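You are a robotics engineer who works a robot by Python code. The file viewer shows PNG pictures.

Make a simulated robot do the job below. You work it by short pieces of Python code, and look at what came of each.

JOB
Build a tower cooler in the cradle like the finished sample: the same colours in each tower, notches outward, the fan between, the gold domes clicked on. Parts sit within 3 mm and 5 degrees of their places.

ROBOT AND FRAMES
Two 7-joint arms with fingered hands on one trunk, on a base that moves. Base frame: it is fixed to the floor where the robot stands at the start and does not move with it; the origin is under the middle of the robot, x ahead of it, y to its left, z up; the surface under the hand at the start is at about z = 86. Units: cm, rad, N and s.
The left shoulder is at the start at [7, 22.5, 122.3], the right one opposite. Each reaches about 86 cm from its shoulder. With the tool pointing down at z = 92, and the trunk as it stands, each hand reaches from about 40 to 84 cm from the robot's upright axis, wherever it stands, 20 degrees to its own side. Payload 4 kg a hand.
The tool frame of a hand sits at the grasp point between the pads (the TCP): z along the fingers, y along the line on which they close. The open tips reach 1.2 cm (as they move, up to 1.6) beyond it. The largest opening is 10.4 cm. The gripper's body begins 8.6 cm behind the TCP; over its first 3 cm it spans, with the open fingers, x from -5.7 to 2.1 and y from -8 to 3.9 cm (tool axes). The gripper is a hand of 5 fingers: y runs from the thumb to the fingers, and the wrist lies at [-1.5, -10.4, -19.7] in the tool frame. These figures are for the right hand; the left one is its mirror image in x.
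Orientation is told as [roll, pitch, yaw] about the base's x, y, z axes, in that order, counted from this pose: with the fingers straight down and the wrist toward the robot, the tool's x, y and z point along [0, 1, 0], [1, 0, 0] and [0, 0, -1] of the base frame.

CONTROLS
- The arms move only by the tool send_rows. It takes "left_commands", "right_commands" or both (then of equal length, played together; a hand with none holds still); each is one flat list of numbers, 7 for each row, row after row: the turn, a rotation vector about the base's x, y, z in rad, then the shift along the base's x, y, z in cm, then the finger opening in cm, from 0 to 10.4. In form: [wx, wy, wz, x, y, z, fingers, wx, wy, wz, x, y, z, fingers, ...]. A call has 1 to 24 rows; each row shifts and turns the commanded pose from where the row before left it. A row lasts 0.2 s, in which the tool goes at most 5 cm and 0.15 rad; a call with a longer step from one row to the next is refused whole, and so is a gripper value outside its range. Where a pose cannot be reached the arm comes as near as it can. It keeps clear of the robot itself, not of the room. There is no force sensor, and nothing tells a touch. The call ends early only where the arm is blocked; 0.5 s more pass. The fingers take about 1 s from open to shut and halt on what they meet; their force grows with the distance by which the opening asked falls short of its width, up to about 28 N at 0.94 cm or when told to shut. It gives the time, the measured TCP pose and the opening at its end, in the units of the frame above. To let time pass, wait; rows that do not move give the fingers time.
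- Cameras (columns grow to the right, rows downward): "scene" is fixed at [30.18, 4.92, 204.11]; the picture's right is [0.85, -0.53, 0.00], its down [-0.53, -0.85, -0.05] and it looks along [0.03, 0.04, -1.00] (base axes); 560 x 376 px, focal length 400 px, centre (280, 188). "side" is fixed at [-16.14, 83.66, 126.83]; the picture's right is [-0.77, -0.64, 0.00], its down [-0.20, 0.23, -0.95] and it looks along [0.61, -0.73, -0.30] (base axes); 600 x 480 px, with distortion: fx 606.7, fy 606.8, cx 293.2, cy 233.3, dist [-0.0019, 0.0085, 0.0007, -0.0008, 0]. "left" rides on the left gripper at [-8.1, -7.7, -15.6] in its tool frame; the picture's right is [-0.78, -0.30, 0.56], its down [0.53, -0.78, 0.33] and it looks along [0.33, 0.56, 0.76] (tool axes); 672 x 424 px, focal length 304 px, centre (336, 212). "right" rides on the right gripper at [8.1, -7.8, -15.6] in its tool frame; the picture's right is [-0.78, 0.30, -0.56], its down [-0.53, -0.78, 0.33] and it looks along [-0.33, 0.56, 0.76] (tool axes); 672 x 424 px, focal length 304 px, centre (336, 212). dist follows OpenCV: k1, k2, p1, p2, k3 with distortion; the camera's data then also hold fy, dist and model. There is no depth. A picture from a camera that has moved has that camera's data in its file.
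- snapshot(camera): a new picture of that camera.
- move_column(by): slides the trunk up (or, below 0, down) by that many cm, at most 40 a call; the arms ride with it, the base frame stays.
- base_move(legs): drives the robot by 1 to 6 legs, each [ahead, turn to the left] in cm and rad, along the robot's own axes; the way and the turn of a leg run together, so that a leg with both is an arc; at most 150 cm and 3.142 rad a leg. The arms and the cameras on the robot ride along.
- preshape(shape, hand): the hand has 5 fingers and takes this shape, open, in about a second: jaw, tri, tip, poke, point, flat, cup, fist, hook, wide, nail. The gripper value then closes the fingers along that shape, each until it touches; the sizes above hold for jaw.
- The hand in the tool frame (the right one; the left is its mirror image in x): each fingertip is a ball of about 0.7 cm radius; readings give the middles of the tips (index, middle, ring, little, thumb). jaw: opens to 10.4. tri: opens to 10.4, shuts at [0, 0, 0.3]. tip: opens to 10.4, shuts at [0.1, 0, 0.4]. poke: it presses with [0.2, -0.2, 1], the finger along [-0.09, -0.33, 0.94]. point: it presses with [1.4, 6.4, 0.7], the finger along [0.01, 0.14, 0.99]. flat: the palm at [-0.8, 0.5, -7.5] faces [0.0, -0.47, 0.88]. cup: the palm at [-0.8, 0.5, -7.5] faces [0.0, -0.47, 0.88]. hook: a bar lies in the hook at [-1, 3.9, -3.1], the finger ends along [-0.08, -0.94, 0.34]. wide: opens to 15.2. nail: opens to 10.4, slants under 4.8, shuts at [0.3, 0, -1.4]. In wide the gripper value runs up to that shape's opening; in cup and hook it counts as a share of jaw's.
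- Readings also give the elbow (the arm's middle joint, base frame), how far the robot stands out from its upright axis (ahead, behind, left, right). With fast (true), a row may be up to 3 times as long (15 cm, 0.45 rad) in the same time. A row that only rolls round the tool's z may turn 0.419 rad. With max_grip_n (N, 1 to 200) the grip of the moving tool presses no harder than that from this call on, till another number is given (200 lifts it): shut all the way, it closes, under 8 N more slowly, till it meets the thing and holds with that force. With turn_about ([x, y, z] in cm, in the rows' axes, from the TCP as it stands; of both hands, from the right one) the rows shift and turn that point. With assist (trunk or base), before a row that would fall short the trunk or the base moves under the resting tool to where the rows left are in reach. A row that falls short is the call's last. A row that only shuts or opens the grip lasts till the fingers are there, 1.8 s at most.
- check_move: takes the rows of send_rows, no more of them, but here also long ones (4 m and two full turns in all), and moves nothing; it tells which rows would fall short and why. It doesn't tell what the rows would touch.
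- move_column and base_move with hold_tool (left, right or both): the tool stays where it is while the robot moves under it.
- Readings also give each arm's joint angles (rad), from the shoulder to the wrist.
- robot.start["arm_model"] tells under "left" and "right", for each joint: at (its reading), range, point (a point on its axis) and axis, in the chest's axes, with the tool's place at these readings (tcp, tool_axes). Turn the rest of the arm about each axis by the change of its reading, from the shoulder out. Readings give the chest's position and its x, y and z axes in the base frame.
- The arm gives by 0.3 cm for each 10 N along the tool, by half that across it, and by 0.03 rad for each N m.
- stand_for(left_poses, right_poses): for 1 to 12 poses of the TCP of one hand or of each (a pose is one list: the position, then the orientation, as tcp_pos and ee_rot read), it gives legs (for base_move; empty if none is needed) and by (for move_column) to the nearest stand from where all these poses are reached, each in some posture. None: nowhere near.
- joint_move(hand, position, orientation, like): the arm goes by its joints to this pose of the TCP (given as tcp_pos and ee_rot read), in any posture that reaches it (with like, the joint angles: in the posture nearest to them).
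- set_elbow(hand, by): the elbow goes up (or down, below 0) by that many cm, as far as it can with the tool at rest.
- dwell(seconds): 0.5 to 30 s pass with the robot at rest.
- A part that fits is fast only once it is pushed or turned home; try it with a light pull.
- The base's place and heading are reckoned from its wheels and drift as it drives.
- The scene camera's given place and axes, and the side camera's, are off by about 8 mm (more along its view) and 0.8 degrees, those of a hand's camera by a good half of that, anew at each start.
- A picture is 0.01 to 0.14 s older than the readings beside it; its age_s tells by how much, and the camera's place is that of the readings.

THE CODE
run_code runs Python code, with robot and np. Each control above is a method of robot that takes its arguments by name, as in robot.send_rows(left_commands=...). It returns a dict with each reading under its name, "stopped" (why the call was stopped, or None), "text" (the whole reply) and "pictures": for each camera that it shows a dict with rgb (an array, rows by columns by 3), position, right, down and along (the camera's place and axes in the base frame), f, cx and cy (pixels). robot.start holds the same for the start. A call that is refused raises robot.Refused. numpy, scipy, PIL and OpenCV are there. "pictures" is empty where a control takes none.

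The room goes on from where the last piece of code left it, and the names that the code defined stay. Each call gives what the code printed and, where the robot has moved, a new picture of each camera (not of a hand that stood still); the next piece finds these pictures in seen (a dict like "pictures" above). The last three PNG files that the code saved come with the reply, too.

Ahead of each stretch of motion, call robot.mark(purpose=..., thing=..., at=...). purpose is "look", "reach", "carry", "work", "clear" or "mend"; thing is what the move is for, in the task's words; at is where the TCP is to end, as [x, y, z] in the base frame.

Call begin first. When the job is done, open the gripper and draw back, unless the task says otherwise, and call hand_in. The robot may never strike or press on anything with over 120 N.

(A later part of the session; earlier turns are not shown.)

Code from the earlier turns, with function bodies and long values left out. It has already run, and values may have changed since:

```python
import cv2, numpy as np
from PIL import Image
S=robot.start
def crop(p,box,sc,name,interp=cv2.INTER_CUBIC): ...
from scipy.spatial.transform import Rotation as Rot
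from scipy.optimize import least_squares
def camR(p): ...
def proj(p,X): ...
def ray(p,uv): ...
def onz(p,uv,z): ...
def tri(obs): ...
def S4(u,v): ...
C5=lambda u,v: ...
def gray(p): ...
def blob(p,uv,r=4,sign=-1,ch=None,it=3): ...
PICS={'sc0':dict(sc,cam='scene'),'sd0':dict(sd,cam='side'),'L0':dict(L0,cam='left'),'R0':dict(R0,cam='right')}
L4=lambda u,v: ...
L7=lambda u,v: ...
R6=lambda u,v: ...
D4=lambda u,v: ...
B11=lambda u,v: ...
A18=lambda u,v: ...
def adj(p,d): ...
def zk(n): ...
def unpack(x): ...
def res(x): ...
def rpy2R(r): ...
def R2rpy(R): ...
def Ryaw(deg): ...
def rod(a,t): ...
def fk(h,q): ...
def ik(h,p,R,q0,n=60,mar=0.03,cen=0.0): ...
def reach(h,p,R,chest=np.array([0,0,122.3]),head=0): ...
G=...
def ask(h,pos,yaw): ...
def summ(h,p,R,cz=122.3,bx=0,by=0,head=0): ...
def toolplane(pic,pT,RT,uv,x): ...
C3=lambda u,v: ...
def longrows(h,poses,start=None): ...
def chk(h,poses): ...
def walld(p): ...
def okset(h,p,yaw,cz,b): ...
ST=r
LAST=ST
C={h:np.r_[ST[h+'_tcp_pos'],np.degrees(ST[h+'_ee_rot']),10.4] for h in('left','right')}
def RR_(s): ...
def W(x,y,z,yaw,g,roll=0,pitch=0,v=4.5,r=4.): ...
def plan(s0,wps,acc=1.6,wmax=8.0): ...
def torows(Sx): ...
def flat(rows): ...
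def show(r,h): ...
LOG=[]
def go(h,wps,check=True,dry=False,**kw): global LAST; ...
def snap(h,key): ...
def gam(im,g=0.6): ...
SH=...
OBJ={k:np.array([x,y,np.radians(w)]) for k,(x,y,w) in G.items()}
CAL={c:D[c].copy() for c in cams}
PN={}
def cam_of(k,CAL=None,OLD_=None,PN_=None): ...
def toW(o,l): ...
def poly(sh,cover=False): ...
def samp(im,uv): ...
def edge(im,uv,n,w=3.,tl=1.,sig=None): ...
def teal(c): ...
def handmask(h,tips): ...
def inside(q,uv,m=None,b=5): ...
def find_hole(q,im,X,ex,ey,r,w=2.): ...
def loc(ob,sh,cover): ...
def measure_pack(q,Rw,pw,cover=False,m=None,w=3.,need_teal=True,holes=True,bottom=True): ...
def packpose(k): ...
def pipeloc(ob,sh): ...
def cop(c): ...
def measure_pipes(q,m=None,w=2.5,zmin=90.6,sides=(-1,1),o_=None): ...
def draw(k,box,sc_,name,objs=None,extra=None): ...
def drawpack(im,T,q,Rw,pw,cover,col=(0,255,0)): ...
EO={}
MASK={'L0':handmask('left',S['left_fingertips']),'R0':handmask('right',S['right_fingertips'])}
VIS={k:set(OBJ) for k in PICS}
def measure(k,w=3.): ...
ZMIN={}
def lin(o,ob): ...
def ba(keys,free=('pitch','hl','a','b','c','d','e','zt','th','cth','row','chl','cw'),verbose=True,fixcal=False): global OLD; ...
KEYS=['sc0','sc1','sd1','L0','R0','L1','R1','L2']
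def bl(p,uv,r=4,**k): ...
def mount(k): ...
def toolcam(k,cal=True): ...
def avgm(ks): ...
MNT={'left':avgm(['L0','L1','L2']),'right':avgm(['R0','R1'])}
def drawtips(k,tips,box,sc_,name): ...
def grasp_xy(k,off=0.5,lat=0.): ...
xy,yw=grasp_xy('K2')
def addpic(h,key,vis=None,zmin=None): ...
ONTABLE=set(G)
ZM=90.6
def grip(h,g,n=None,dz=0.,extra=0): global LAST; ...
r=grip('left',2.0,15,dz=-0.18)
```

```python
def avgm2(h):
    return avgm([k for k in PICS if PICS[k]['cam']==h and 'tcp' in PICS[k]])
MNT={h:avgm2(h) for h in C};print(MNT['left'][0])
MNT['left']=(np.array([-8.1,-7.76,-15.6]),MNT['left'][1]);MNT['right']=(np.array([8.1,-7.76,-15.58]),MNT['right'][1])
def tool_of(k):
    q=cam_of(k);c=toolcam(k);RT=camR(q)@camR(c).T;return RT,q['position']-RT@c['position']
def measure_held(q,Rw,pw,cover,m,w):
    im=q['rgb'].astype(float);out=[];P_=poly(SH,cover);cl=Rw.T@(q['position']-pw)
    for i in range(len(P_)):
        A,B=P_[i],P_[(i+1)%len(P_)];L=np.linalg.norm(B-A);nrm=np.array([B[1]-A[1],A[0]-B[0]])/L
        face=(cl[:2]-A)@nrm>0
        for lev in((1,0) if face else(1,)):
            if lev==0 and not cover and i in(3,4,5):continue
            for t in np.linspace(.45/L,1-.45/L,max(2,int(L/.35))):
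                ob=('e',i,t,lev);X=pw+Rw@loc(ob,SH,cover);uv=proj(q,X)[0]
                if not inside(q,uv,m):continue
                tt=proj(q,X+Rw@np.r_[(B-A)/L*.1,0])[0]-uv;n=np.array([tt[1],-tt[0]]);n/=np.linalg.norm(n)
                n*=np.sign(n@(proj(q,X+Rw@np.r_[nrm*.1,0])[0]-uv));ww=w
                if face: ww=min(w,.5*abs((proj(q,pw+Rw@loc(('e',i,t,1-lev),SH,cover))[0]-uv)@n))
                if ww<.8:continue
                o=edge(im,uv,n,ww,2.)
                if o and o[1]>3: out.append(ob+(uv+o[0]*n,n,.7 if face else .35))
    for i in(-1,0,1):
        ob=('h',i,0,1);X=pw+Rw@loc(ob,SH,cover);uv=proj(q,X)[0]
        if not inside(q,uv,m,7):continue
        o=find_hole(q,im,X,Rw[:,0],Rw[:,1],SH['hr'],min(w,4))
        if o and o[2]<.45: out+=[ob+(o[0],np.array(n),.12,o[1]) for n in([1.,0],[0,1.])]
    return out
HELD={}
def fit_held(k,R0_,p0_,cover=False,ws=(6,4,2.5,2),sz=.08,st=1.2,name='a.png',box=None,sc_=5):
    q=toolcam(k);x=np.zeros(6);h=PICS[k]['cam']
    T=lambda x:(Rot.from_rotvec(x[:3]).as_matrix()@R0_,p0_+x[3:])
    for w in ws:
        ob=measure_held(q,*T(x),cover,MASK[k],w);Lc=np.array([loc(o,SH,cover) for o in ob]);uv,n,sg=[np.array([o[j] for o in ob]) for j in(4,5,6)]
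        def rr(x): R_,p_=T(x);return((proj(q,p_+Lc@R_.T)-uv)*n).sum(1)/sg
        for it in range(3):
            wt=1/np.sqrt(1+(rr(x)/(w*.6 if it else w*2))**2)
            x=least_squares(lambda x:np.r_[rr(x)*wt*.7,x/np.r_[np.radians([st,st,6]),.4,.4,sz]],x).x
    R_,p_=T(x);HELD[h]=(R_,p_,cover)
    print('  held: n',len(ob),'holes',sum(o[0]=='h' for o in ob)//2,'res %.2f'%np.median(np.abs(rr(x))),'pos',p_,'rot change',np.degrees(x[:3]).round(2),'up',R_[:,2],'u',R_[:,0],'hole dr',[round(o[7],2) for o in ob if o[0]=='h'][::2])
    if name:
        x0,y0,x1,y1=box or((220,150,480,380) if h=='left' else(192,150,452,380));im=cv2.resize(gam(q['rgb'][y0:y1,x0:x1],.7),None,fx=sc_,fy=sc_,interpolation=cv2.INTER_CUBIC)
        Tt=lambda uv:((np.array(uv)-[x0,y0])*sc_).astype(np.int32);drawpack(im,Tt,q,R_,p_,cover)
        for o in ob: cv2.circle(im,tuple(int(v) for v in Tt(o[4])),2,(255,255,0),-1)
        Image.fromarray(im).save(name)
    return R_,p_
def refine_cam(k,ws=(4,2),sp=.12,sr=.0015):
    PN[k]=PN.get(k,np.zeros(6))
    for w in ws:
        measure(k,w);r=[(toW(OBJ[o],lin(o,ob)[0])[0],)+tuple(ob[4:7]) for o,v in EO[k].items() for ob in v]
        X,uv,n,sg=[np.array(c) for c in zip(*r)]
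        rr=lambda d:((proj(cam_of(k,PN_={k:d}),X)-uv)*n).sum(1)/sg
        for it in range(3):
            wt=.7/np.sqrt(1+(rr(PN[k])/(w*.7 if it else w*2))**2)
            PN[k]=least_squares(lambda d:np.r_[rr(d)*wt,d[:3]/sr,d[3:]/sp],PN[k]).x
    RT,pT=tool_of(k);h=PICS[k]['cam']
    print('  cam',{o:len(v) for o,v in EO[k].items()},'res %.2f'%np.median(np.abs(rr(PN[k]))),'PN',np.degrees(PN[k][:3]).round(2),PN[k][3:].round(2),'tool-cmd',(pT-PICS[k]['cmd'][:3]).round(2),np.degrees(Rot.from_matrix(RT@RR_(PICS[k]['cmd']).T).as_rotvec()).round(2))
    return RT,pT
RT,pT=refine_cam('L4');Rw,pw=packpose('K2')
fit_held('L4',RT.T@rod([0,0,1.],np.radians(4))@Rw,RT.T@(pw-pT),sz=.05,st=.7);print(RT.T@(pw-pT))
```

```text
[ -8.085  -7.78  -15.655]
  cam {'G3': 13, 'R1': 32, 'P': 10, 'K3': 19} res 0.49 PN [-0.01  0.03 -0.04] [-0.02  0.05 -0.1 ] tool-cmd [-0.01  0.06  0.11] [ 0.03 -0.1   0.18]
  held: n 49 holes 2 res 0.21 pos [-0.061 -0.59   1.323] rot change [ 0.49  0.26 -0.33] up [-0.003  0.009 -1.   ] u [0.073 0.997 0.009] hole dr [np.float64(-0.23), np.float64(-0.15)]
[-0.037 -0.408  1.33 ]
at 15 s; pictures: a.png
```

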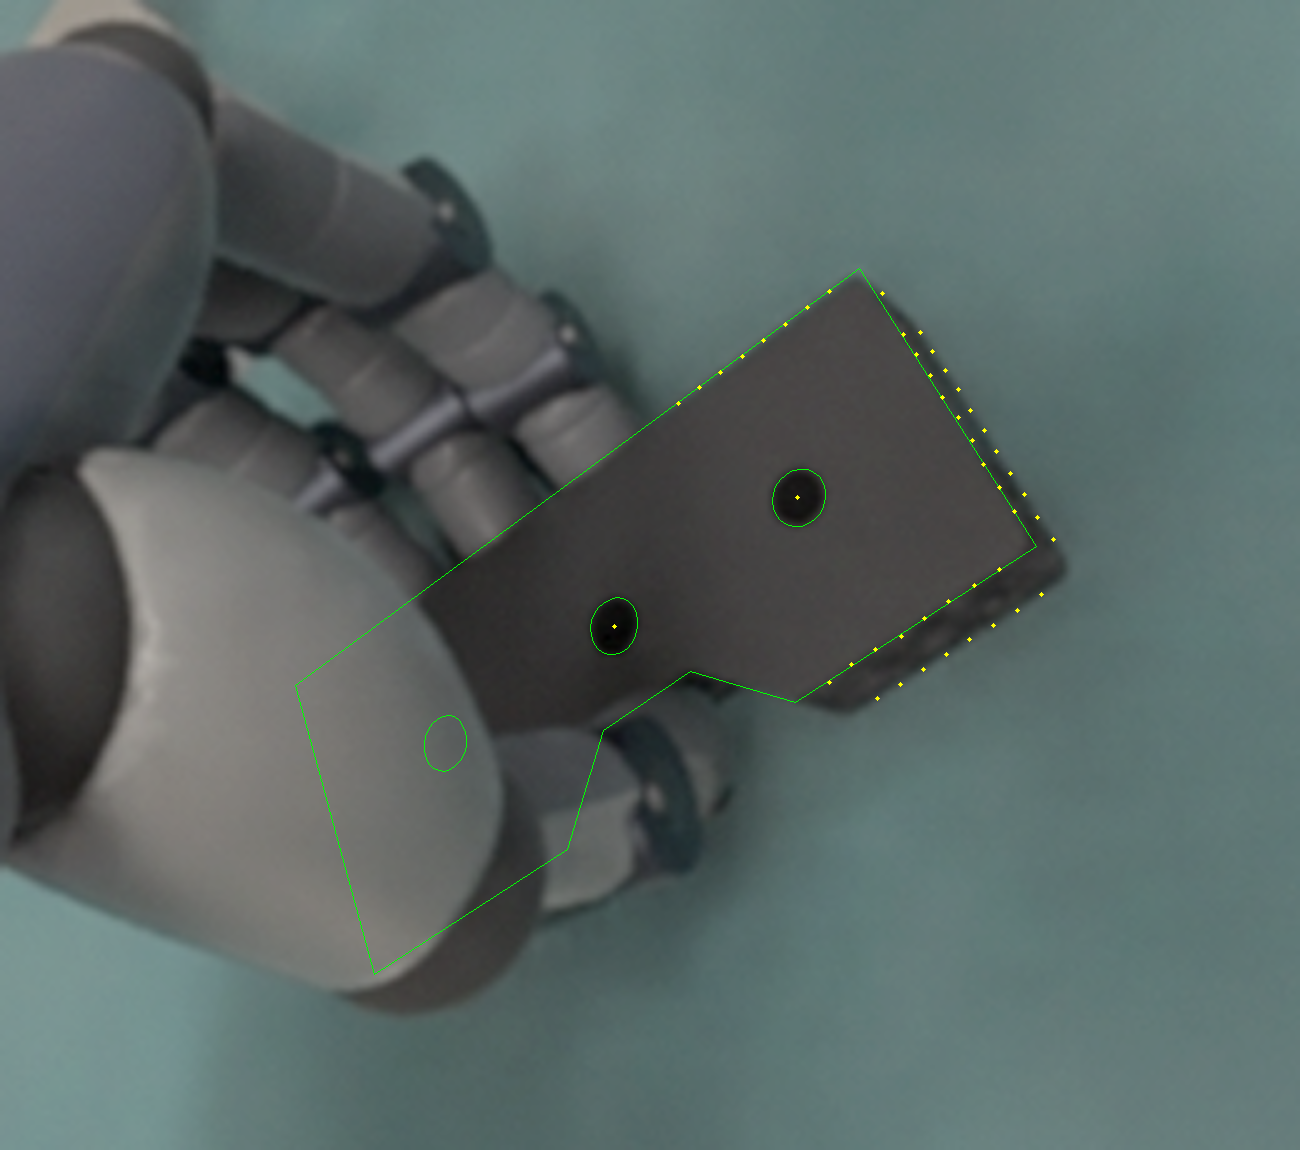

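```python
def target(side,zb):
    # pose of a pack (bottom centre) on tower side (+1 left, -1 right): u points inward
    o=OBJ['P'];p=toW(o,[side*SH['row'],0,zb])[0];return rod([0,0,1.],o[2]+(np.pi if side>0 else 0)),p
def tool_for(h,Rw,pw,tilt=1.):
    Rh,ph=HELD[h][:2];RT=Rw@Rh.T;e=np.degrees(R2rpy(RT));e[:2]*=tilt;RT=rpy2R(np.radians(e))
    return np.r_[pw-RT@ph,e]
def WS(s,g,v=4.5,r=4.,dz=0): return (np.r_[s[:2],s[2]+dz,s[3:6],g],v,r)
s=tool_for('left',*target(1,101.3),tilt=0);print(s)
c=C['left']
robot.mark(purpose='carry',thing='black fin pack, left tower layer 1',at=[float(s[0]),float(s[1]),95.0])
r=go('left',[W(c[0],c[1],92,c[5],2.0,v=3,r=3),W(38,17.5,104.5,-88,2.0,r=5),WS(s,2.0,dz=.9,r=1.5),WS(s,2.0,v=1.5)]);print(r['left_fingertips'])
addpic('left','L5');KEYS.append('L5')
for w in(4,2): measure('L5',w);ba(KEYS,verbose=w==2)
fit_held('L5',*HELD['left'][:2],name='b.png')
draw('L5',(200,0,672,424),3,'a.png')
```

```text
[  36.092    8.245  102.623   -0.      -0.    -103.792]
 t 17.9 stop None left tcp [36.09, 8.56, 102.65] [   0.17   -0.06 -103.93] w 2.39 elbow [38.59, 48.16, 114.31] wall 95.8 chest 131.11 err [-0.    0.32  0.03]
[[-0.59, 1.86, 0.4], [1.13, 1.82, 0.37], [2.69, 1.74, 0.21], [4.2, 1.44, -1.23], [0.01, -2.11, 0.29]]
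{'sc0': (230, 0.28), 'sc1': (174, 0.26), 'sd1': (276, 0.38), 'L0': (174, 0.54), 'R0': (55, 0.32), 'L1': (145, 0.44), 'R1': (69, 0.37), 'L2': (175, 0.36), 'L3': (97, 0.38), 'L5': (152, 0.4)}
scene [ 0.     0.418 -0.136] [0.789 0.318 0.122] sd [0.129 0.172 0.134] [0.354 0.269 0.265]
side [ 0.201  0.331 -0.426] [-0.286 -0.006  0.243] sd [0.051 0.136 0.05 ] [0.229 0.196 0.204]
left [-0.201  0.097  0.178] [-0.066  0.02   0.161] sd [0.085 0.068 0.102] [0.114 0.084 0.148]
right [ 0.047  0.351 -0.031] [-0.05  -0.105 -0.086] sd [0.175 0.182 0.137] [0.165 0.158 0.187]
old [ 0.131  0.194 -0.006] {'pitch': 2.803, 'hl': 4.812, 'a': 2.009, 'b': 2.011, 'c': 1.032, 'd': 0.658, 'e': 1.662, 'zt': 85.962, 'th': 1.311, 'cth': 0.531, 'row': 3.39, 'ztip': 100.0, 'zpl': 90.0, 'chl': 4.817, 'cw': 2.029, 'hr': 0.34, 'pr': 0.3} sd zt 0.19
{'G1': (58.51, 36.2, -92.14), 'G2': (51.46, 14.22, 55.01), 'G3': (51.77, -6.63, -135.67), 'G4': (25.18, -9.0, -0.98), 'G5': (34.99, -33.69, -125.82), 'K1': (71.59, 39.17, -101.43), 'K2': (39.43, 22.08, -59.01), 'K3': (63.51, -1.15, -15.45), 'K4': (44.95, -35.68, -8.62), 'P': (35.55, 5.51, 80.38), 'R1': (53.89, 3.74, -102.49), 'R2': (54.7, -34.42, 82.32), 'R3': (22.39, -31.09, -20.79), 'W1': (35.27, 36.69, 9.64), 'W2': (33.65, -21.6, -41.81)}
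{'R0': [0.02, 0.03, 0.02, -0.03, 0.03, -0.01], 'L1': [0.03, -0.02, -0.0, -0.01, 0.04, 0.07], 'R1': [-0.04, -0.03, -0.02, 0.03, -0.02, 0.01], 'L2': [-0.01, 0.02, 0.06, -0.0, -0.03, -0.02], 'L3': [-0.04, -0.0, -0.03, -0.03, 0.02, 0.05], 'L5': [0.06, -0.08, -0.03, 0.01, -0.01, -0.03]}
  held: n 49 holes 2 res 0.27 pos [-0.011 -0.656  1.344] rot change [-0.16 -0.5   0.44] up [ 0.006  0.006 -1.   ] u [0.065 0.998 0.007] hole dr [np.float64(-0.2), np.float64(-0.21)]
at 18 s; pictures: scene, left, side, b.png, a.png
```

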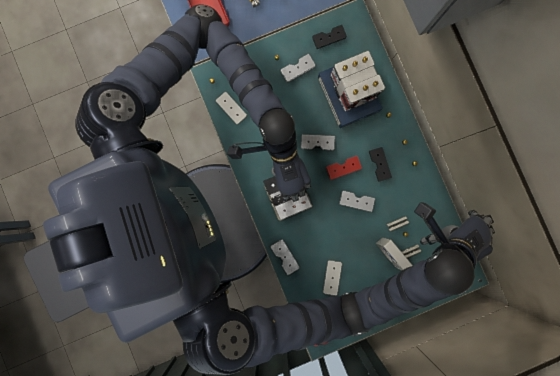

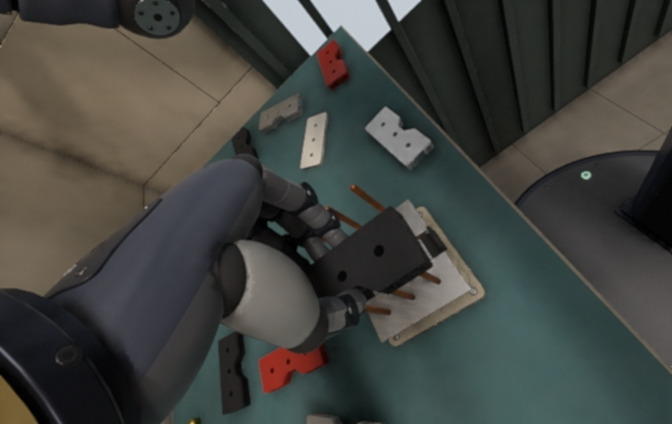

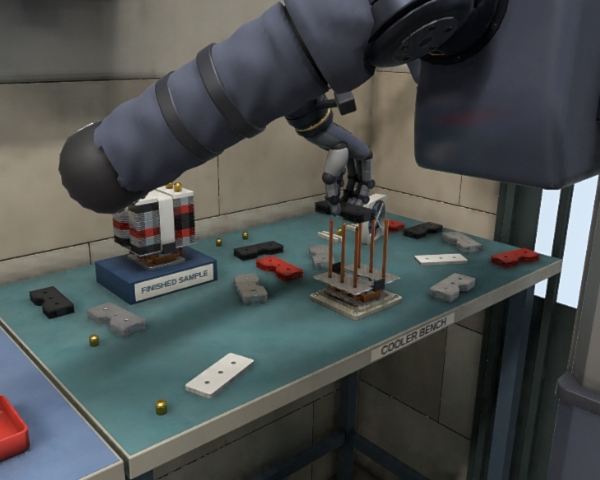

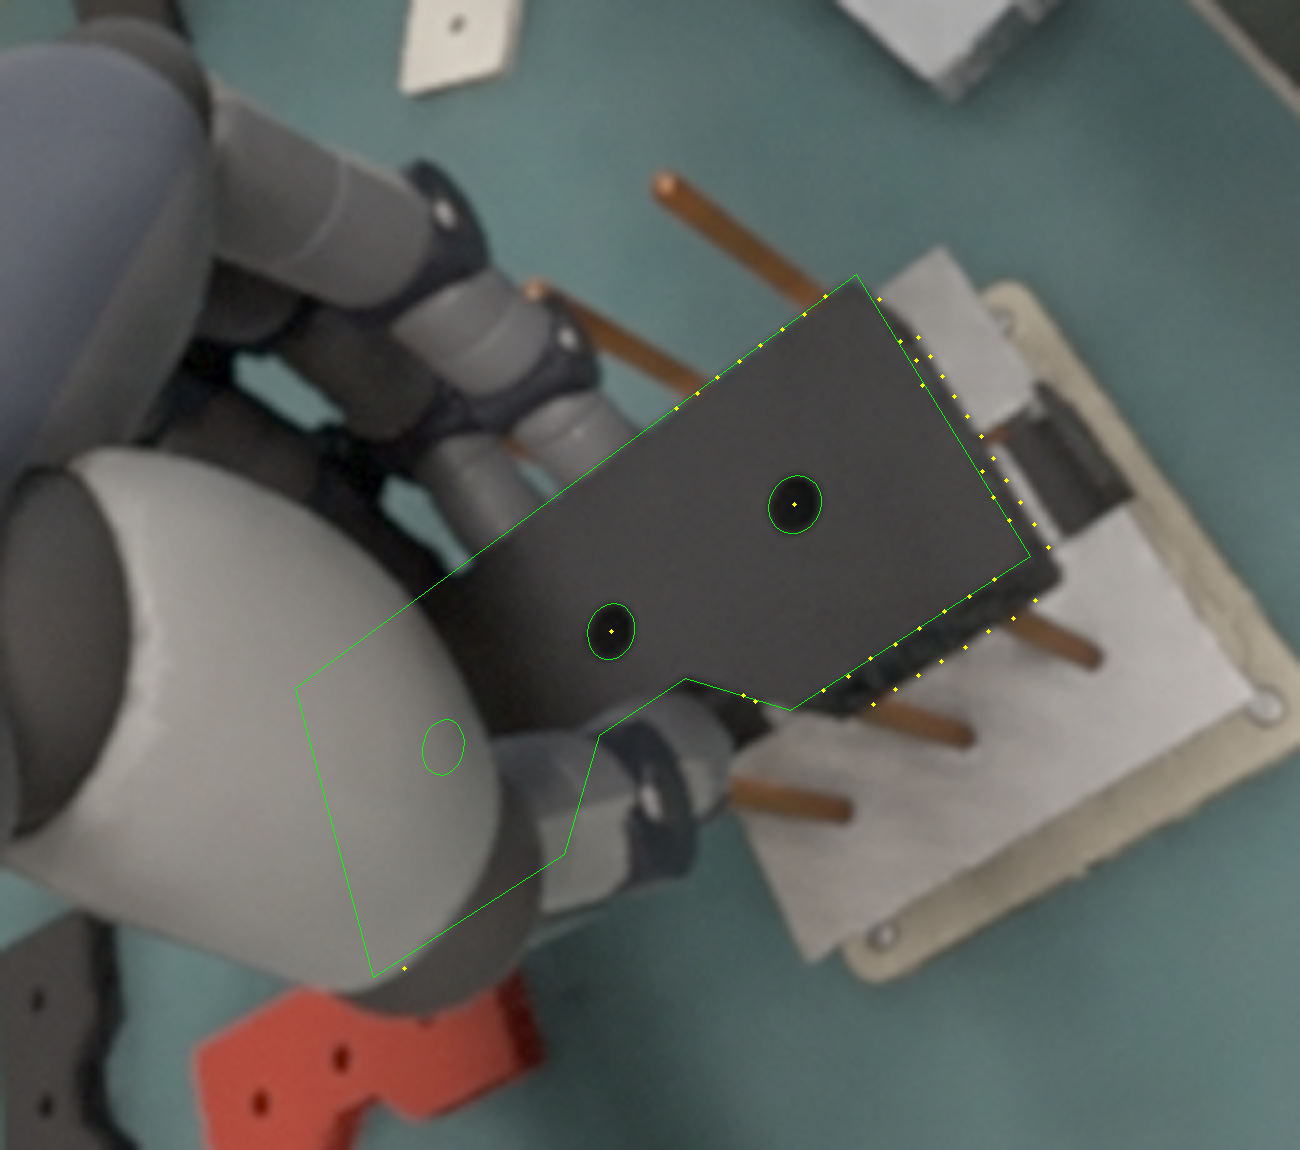

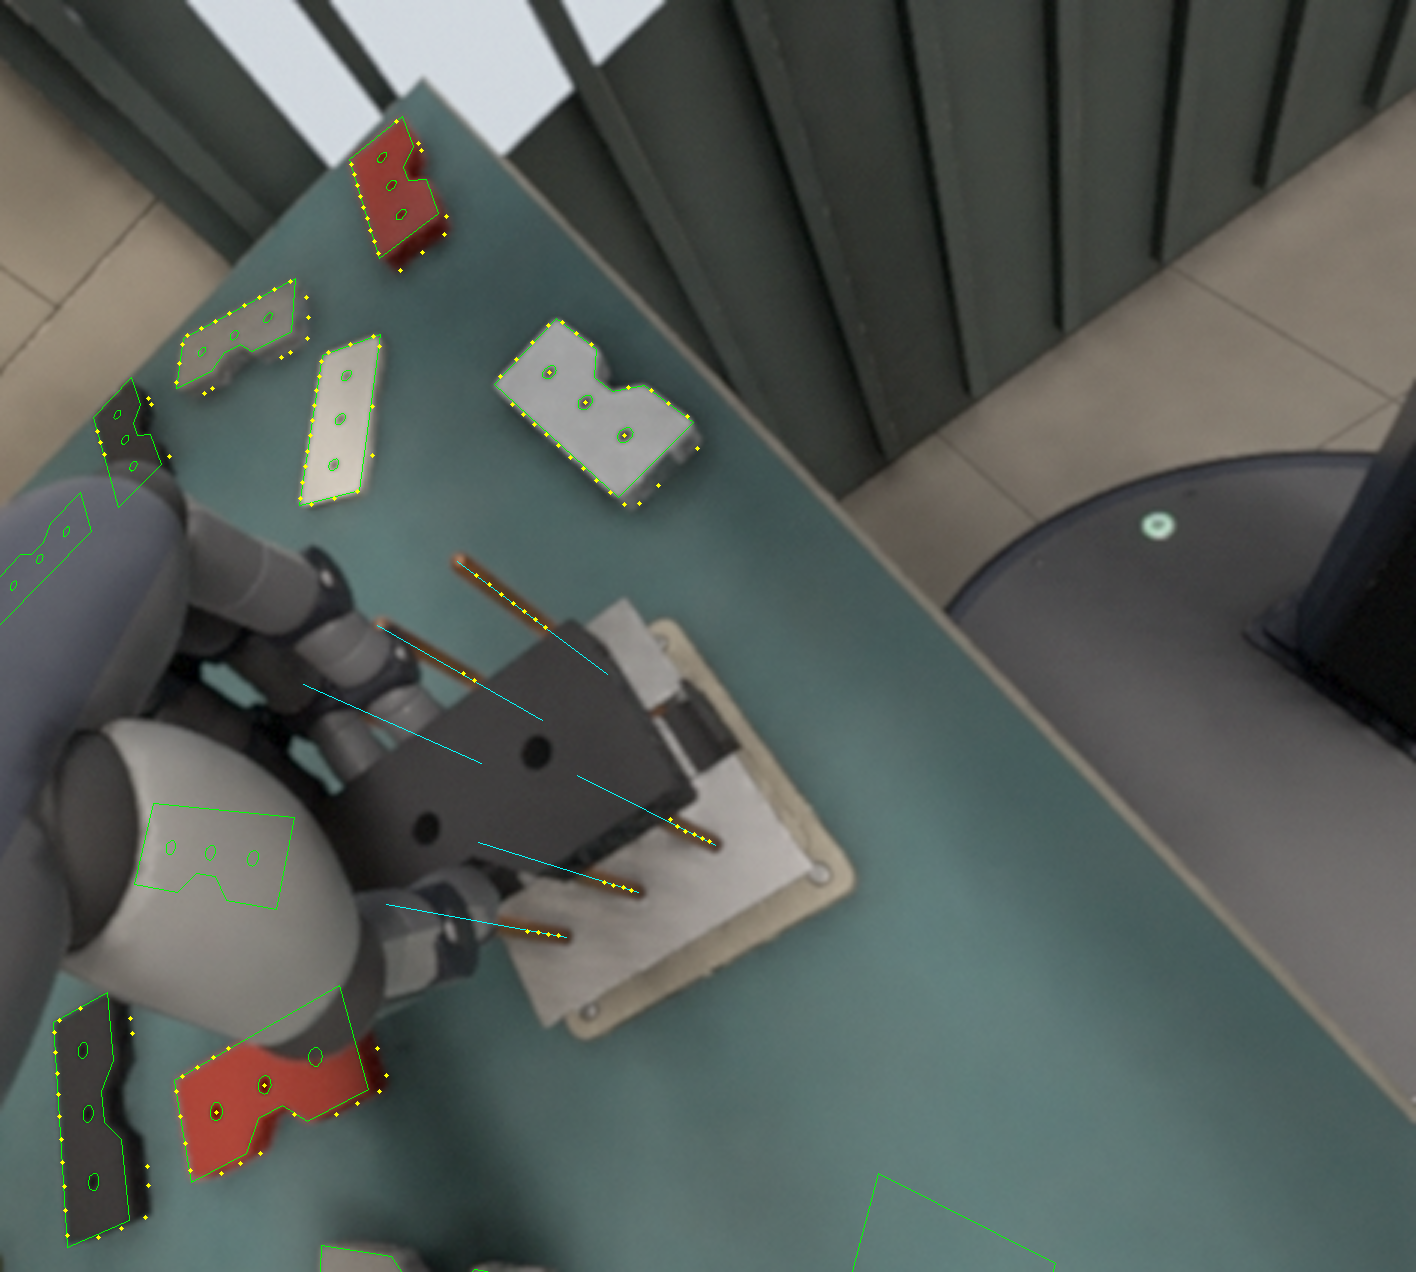

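```python
def held_world(k):
    RT,pT=tool_of(k);Rh,ph=HELD[PICS[k]['cam']][:2];return RT@Rh,pT+RT@ph
def offset(k,side):
    Rw,pw=held_world(k);Rt,pt=target(side,pw[2]);e=Rot.from_matrix(Rt@Rw.T).as_rotvec()
    print('  need shift',(pt-pw)[:2].round(3),'turn',np.degrees(e).round(2),'bottom z %.2f'%pw[2]);return pt-pw,e
RT,pT=refine_cam('L5');offset('L5',1)
PICS['sd5']=dict(seen['side'],cam='side')
def ex(im,T,q):
    drawpack(im,T,q,*held_world('L5'),False)
    for z in range(0,-10,-1):
        for i in(-1,0,1):
            X=pT+RT@np.array([2.8*i,-.62,z]);cv2.circle(im,tuple(int(v) for v in T(proj(q,X)[0])),3,(255,0,255) if i==0 else(255,255,0),-1)
        X=pT+RT@np.array([0,6.17,z]);cv2.circle(im,tuple(int(v) for v in T(proj(q,X)[0])),3,(255,0,0),-1)
draw('sd5',(295,120,405,260),10,'a.png',objs=['P'],extra=ex)
```

```text
cam {'W2': 19, 'G5': 18, 'G4': 29, 'R3': 16, 'R1': 21, 'P': 23, 'K4': 6, 'K3': 19} res 0.38 PN [ 0.05 -0.1  -0.03] [ 0.   -0.01 -0.05] tool-cmd [-0.32  0.34  0.12] [-0.09 -0.07 -0.11]
  need shift [ 0.199 -0.362] turn [-0.34 -0.18  0.53] bottom z 101.40
at 18 s; pictures: a.png
```

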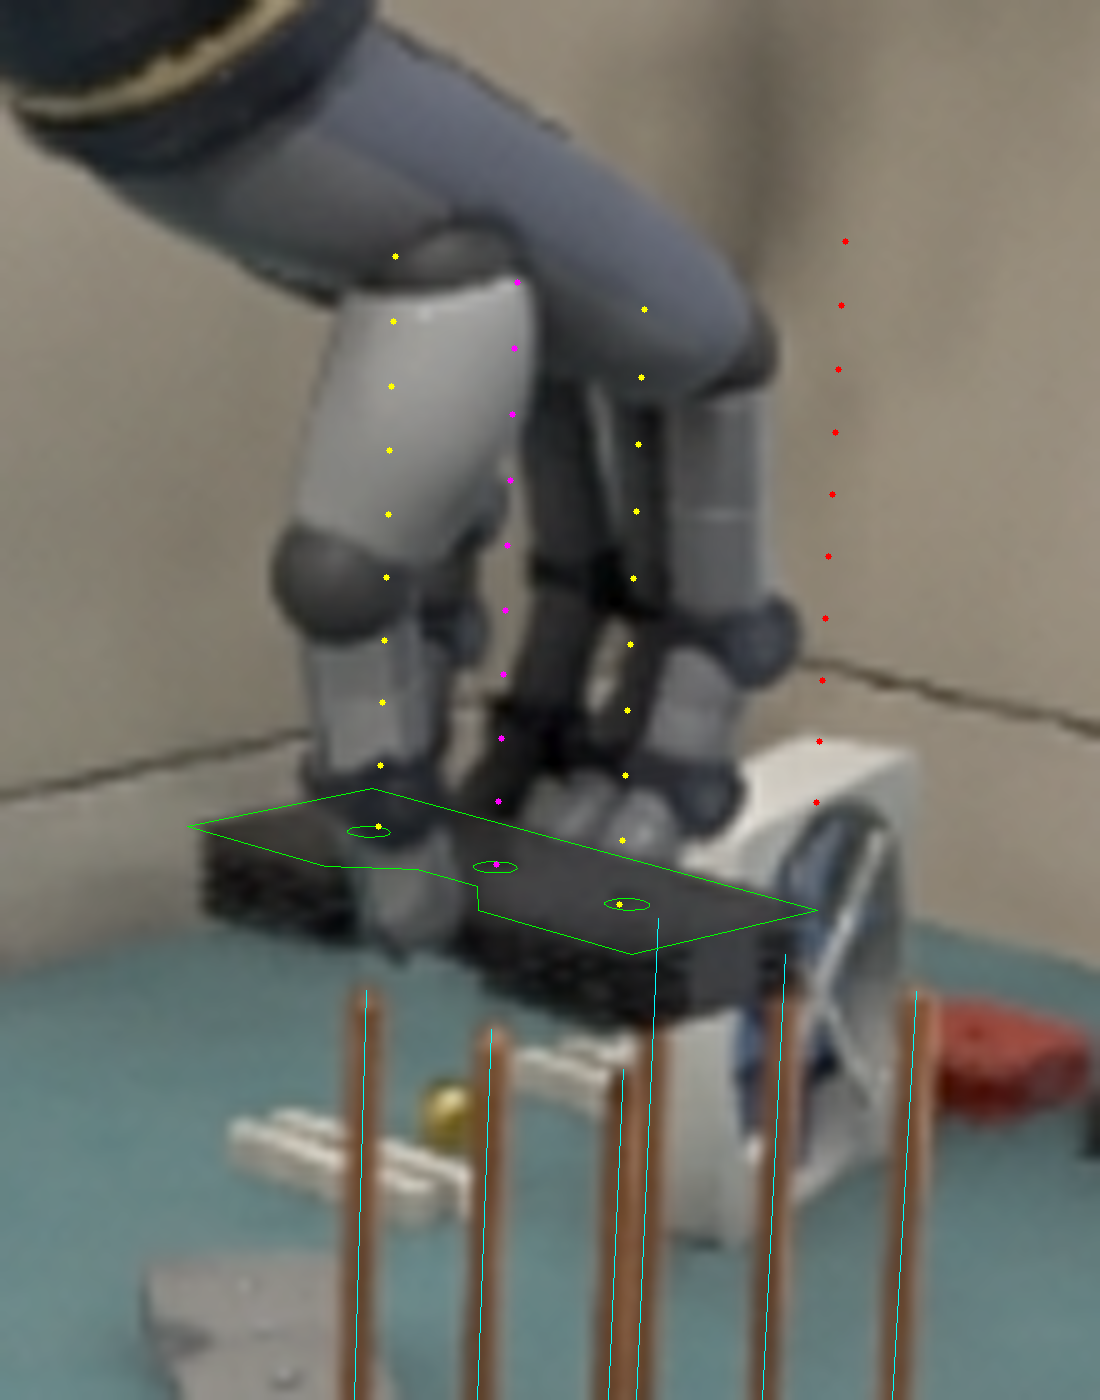

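```python
NP=[10]
def newkey(h): NP[0]+=1;return h[0].upper()+str(NP[0])
def look_held(h,side,name='a.png',**k):
    key=newkey(h);addpic(h,key);refine_cam(key);fit_held(key,*HELD[h],name=name,**k);return key,offset(key,side)
def corrected(h,key,side,zb,tilt=0.):
    Rw,pw=held_world(key);Rt,pt=target(side,zb);e=Rot.from_matrix(Rt@Rw.T).as_rotvec();e[:2]*=tilt;Rd=Rot.from_rotvec(e).as_matrix()
    RT,pT=tool_of(key);dp=pt+Rd@(pT-pw)-pT;c=PICS[key]['cmd'];s=c.copy();s[:3]+=dp;s[3:6]=np.degrees(R2rpy(Rd@RR_(c)))
    s[5]=c[5]+(s[5]-c[5]+180)%360-180;return s
s=corrected('left','L5',1,100.5);print(s)
go('left',[WS(s,2.0,v=1)],acc=.6)
key,_=look_held('left',1,ws=(3,2))
PICS['sd6']=dict(robot.snapshot(camera='side')['pictures']['side'],cam='side')
draw('sd6',(305,180,400,260),12,'b.png',objs=['P'],extra=lambda im,T,q:drawpack(im,T,q,*held_world(key),False))
```

```text
[  36.296    7.882  101.723    0.       0.    -103.258    2.   ]
 t 18.9 stop None left tcp [36.1, 7.92, 101.9] [   0.     -0.23 -103.36] w 2.25 elbow [38.64, 47.95, 113.99] wall 95.6 chest 131.11 err [-0.2   0.04  0.18]
  cam {'W2': 21, 'G5': 17, 'G4': 29, 'R3': 16, 'R1': 23, 'P': 26, 'K4': 8, 'K3': 20} res 0.38 PN [0.08 0.01 0.11] [-0.18  0.01 -0.01] tool-cmd [-0.23  0.18  0.08] [-0.17 -0.06 -0.12]
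  held: n 47 holes 2 res 0.38 pos [-0.019 -0.678  1.362] rot change [-0.25  0.19  0.2 ] up [ 0.003  0.002 -1.   ] u [0.062 0.998 0.002] hole dr [np.float64(-0.19), np.float64(-0.25)]
  need shift [-0.084  0.131] turn [ 0.03 -0.07  0.21] bottom z 100.44
at 19 s; pictures: scene, left, side, a.png, b.png
```

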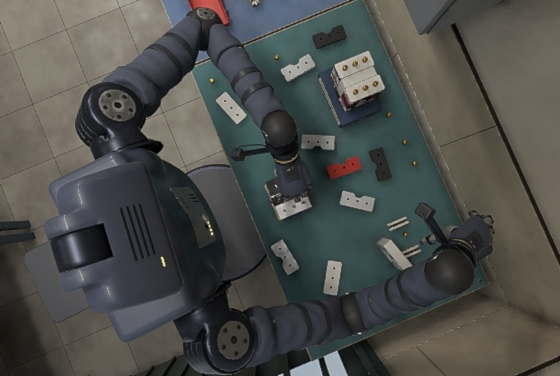

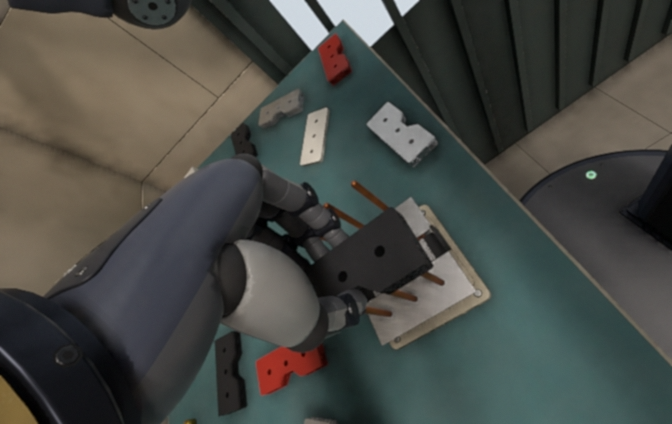

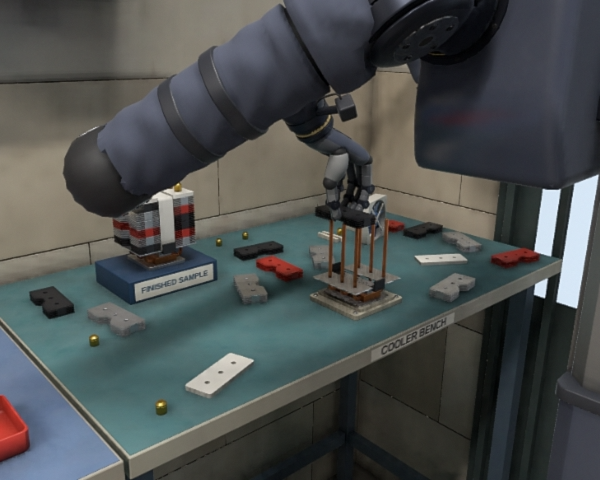

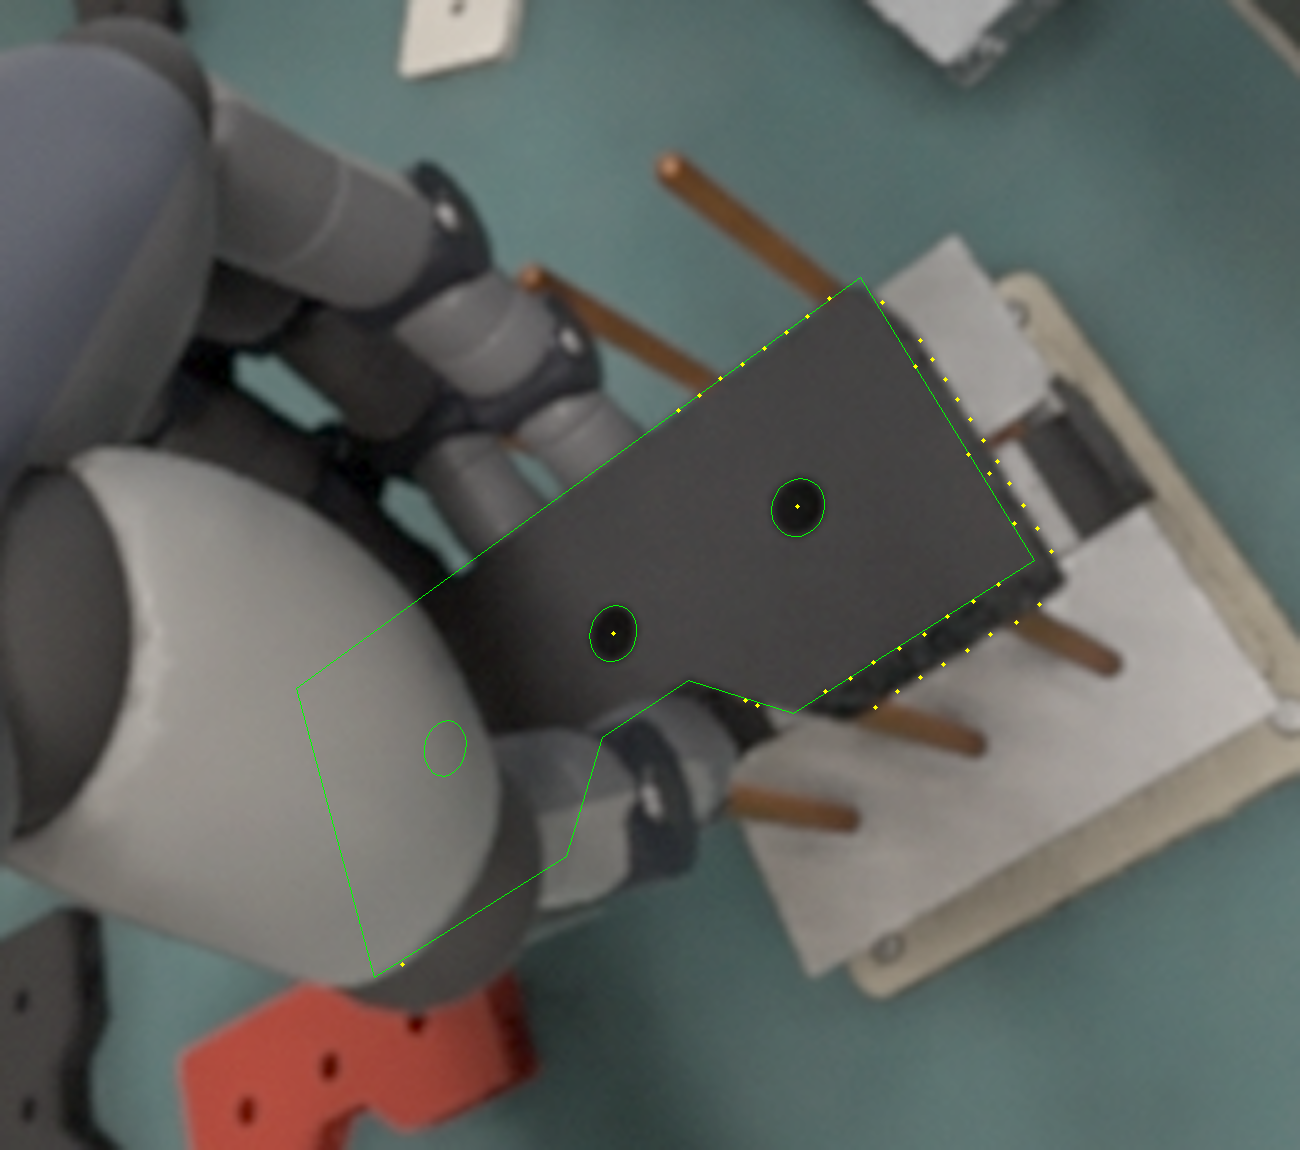

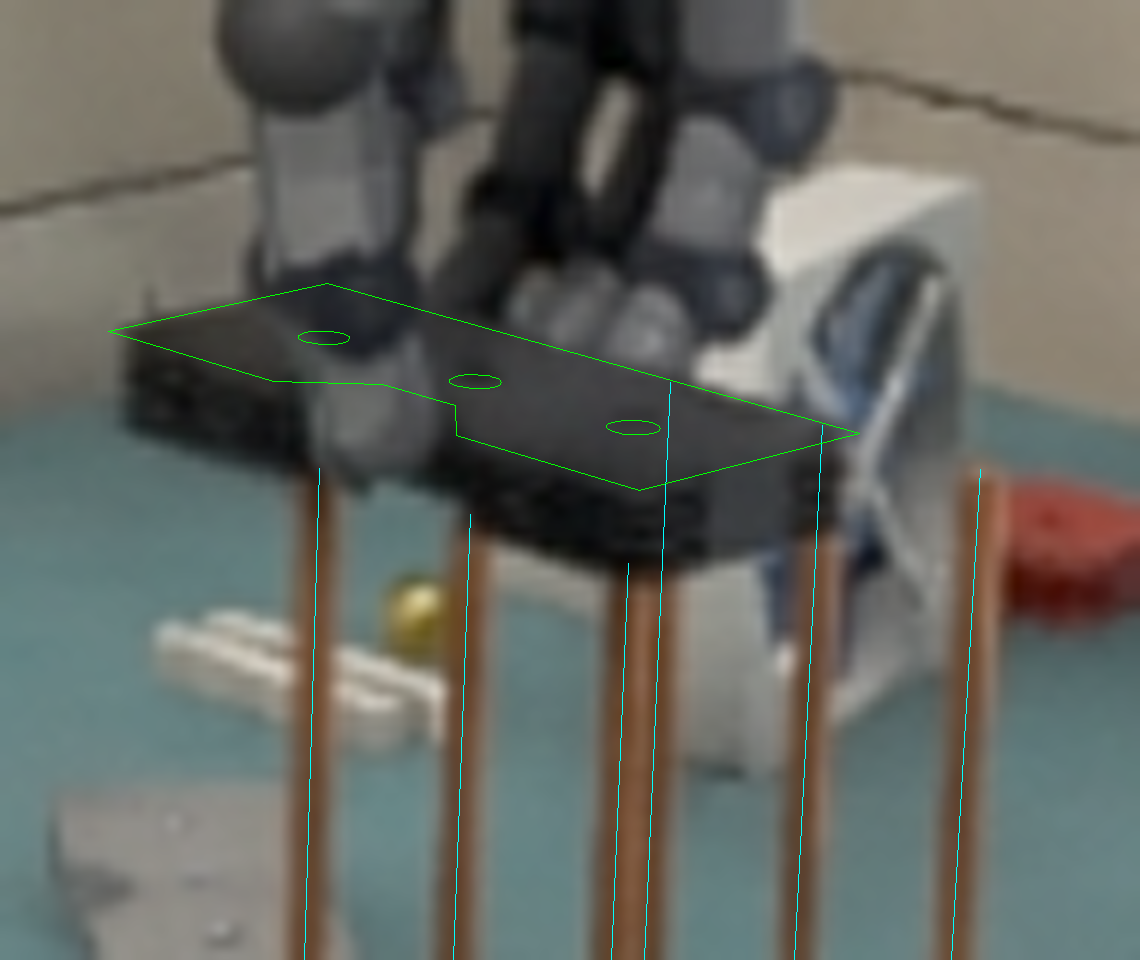

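```python
s=corrected('left',key,1,99.4);print(s)
go('left',[WS(s,2.0,v=.5,dz=.8,r=.2),WS(s,2.0,v=.4)],acc=.6)
key,_=look_held('left',1,ws=(4,2),sz=.2,st=3)
```

```text
[  36.215    8.012  100.684    0.       0.    -103.047    2.   ]
 t 20.0 stop None left tcp [36.03, 7.96, 100.66] [   0.06   -0.06 -102.79] w 2.29 elbow [38.23, 48.23, 113.34] wall 95.9 chest 131.11 err [-0.18 -0.05 -0.02]
  cam {'W2': 20, 'G5': 19, 'G4': 29, 'R3': 17, 'R1': 21, 'P': 18, 'K4': 9, 'K3': 17} res 0.35 PN [-0.05  0.05  0.03] [-0.11  0.04 -0.01] tool-cmd [-0.28  0.14 -0.02] [-0.11 -0.04  0.19]
  held: n 43 holes 2 res 0.22 pos [ 0.009 -0.705  1.375] rot change [0.46 1.23 0.59] up [-0.019  0.01  -1.   ] u [0.052 0.999 0.009] hole dr [np.float64(-0.23), np.float64(-0.31)]
  need shift [0.013 0.018] turn [-0.2   1.21  0.28] bottom z 99.29
at 20 s; pictures: scene, left, side, a.png
```

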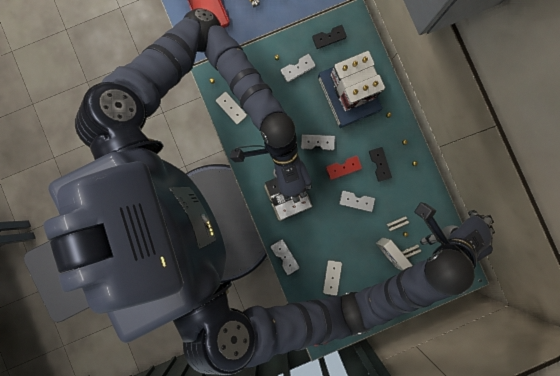

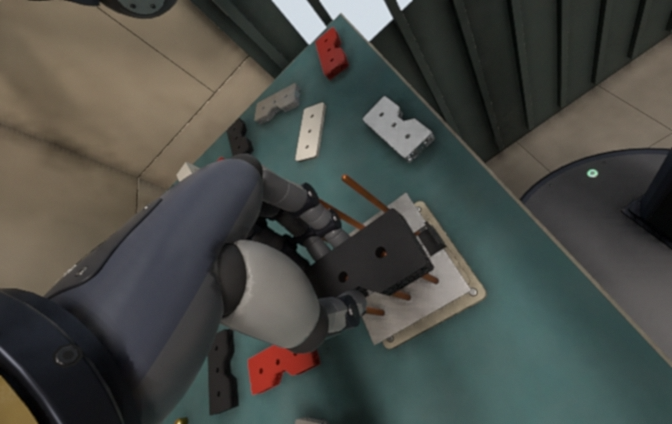

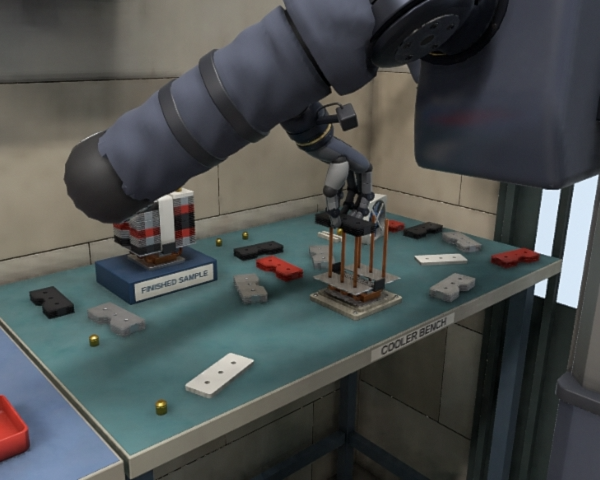

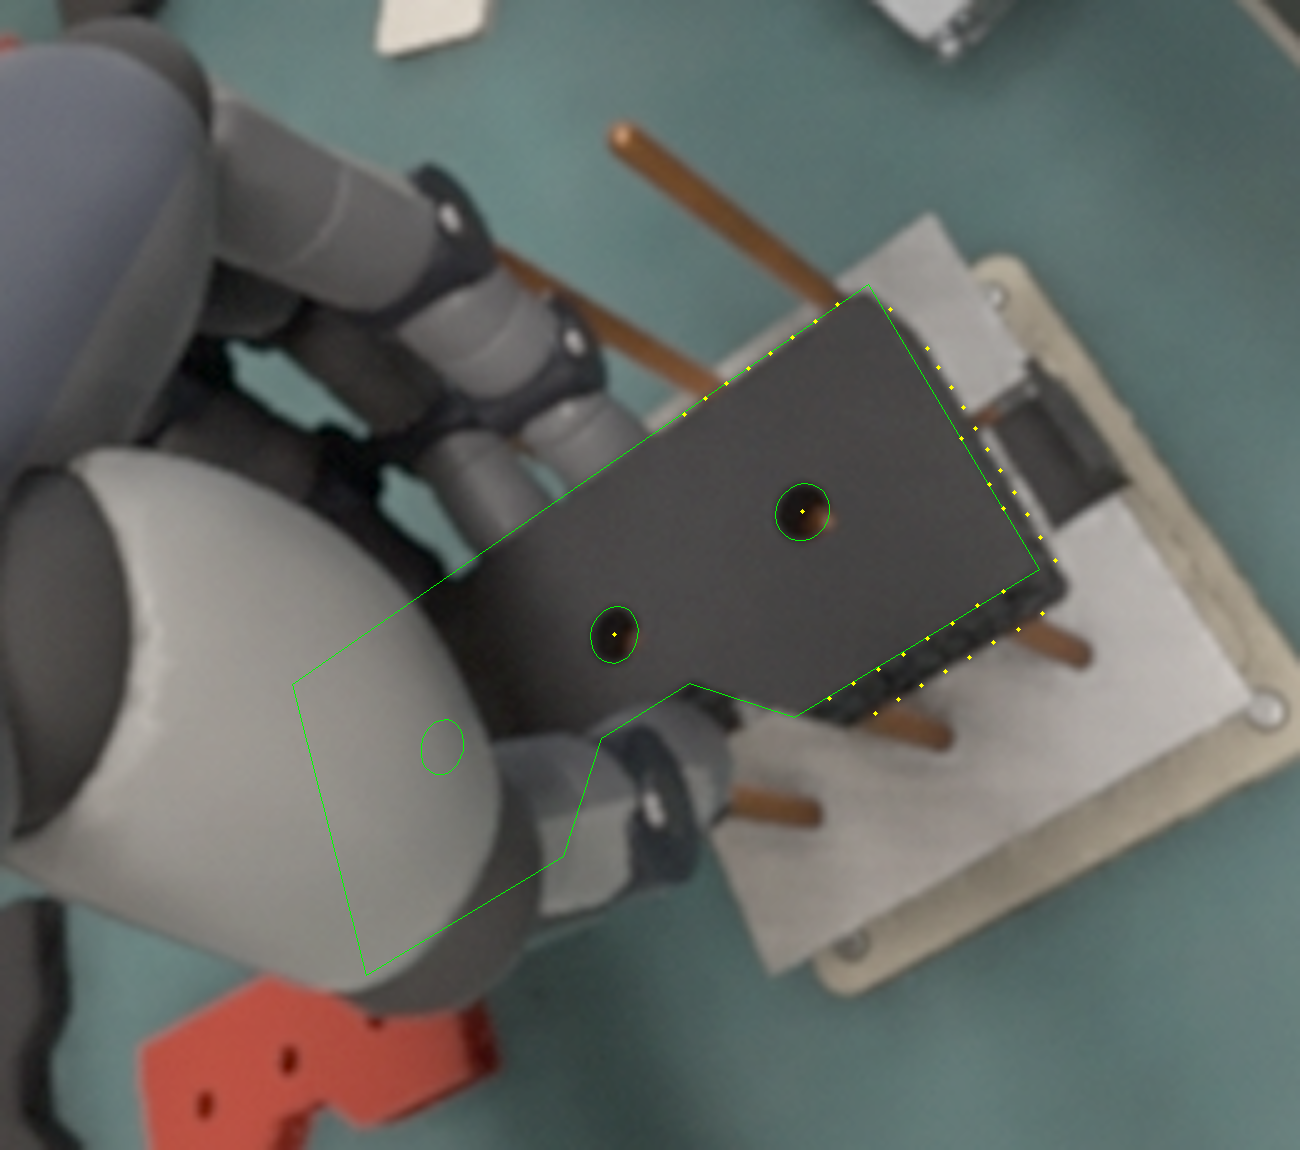

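```python
s=C['left'].copy();s[2]=94.2
go('left',[WS(s,2.0,v=1.2)],acc=.6)
key,_=look_held('left',1,ws=(4,2),sz=.2,st=3)
crop(gam(robot.snapshot(camera='side')['pictures']['side']['rgb'],.7),(295,160,415,320),8,'b.png')
```

```text
t 21.6 stop None left tcp [36.12, 8.04, 94.43] [   0.06   -0.17 -102.79] w 2.44 elbow [35.68, 48.61, 110.73] wall 95.8 chest 131.11 err [-0.09  0.03  0.23]
  cam {'R2': 8, 'W2': 16, 'G5': 15, 'G4': 31, 'R3': 14, 'R1': 24, 'P': 17, 'K4': 13} res 0.40 PN [ 0.06 -0.02  0.12] [-0.03  0.06 -0.04] tool-cmd [-0.16  0.17  0.12] [-0.16 -0.05  0.18]
  held: n 44 holes 2 res 0.79 pos [-0.037 -0.631  1.27 ] rot change [-2.46 -1.57  0.07] up [ 0.009 -0.033 -0.999] u [ 0.051  0.998 -0.033] hole dr [np.float64(0.18), np.float64(-0.14)]
  need shift [-0.037  0.056] turn [ 1.91 -0.85  0.34] bottom z 93.05
at 22 s; pictures: scene, left, side, a.png, b.png
```

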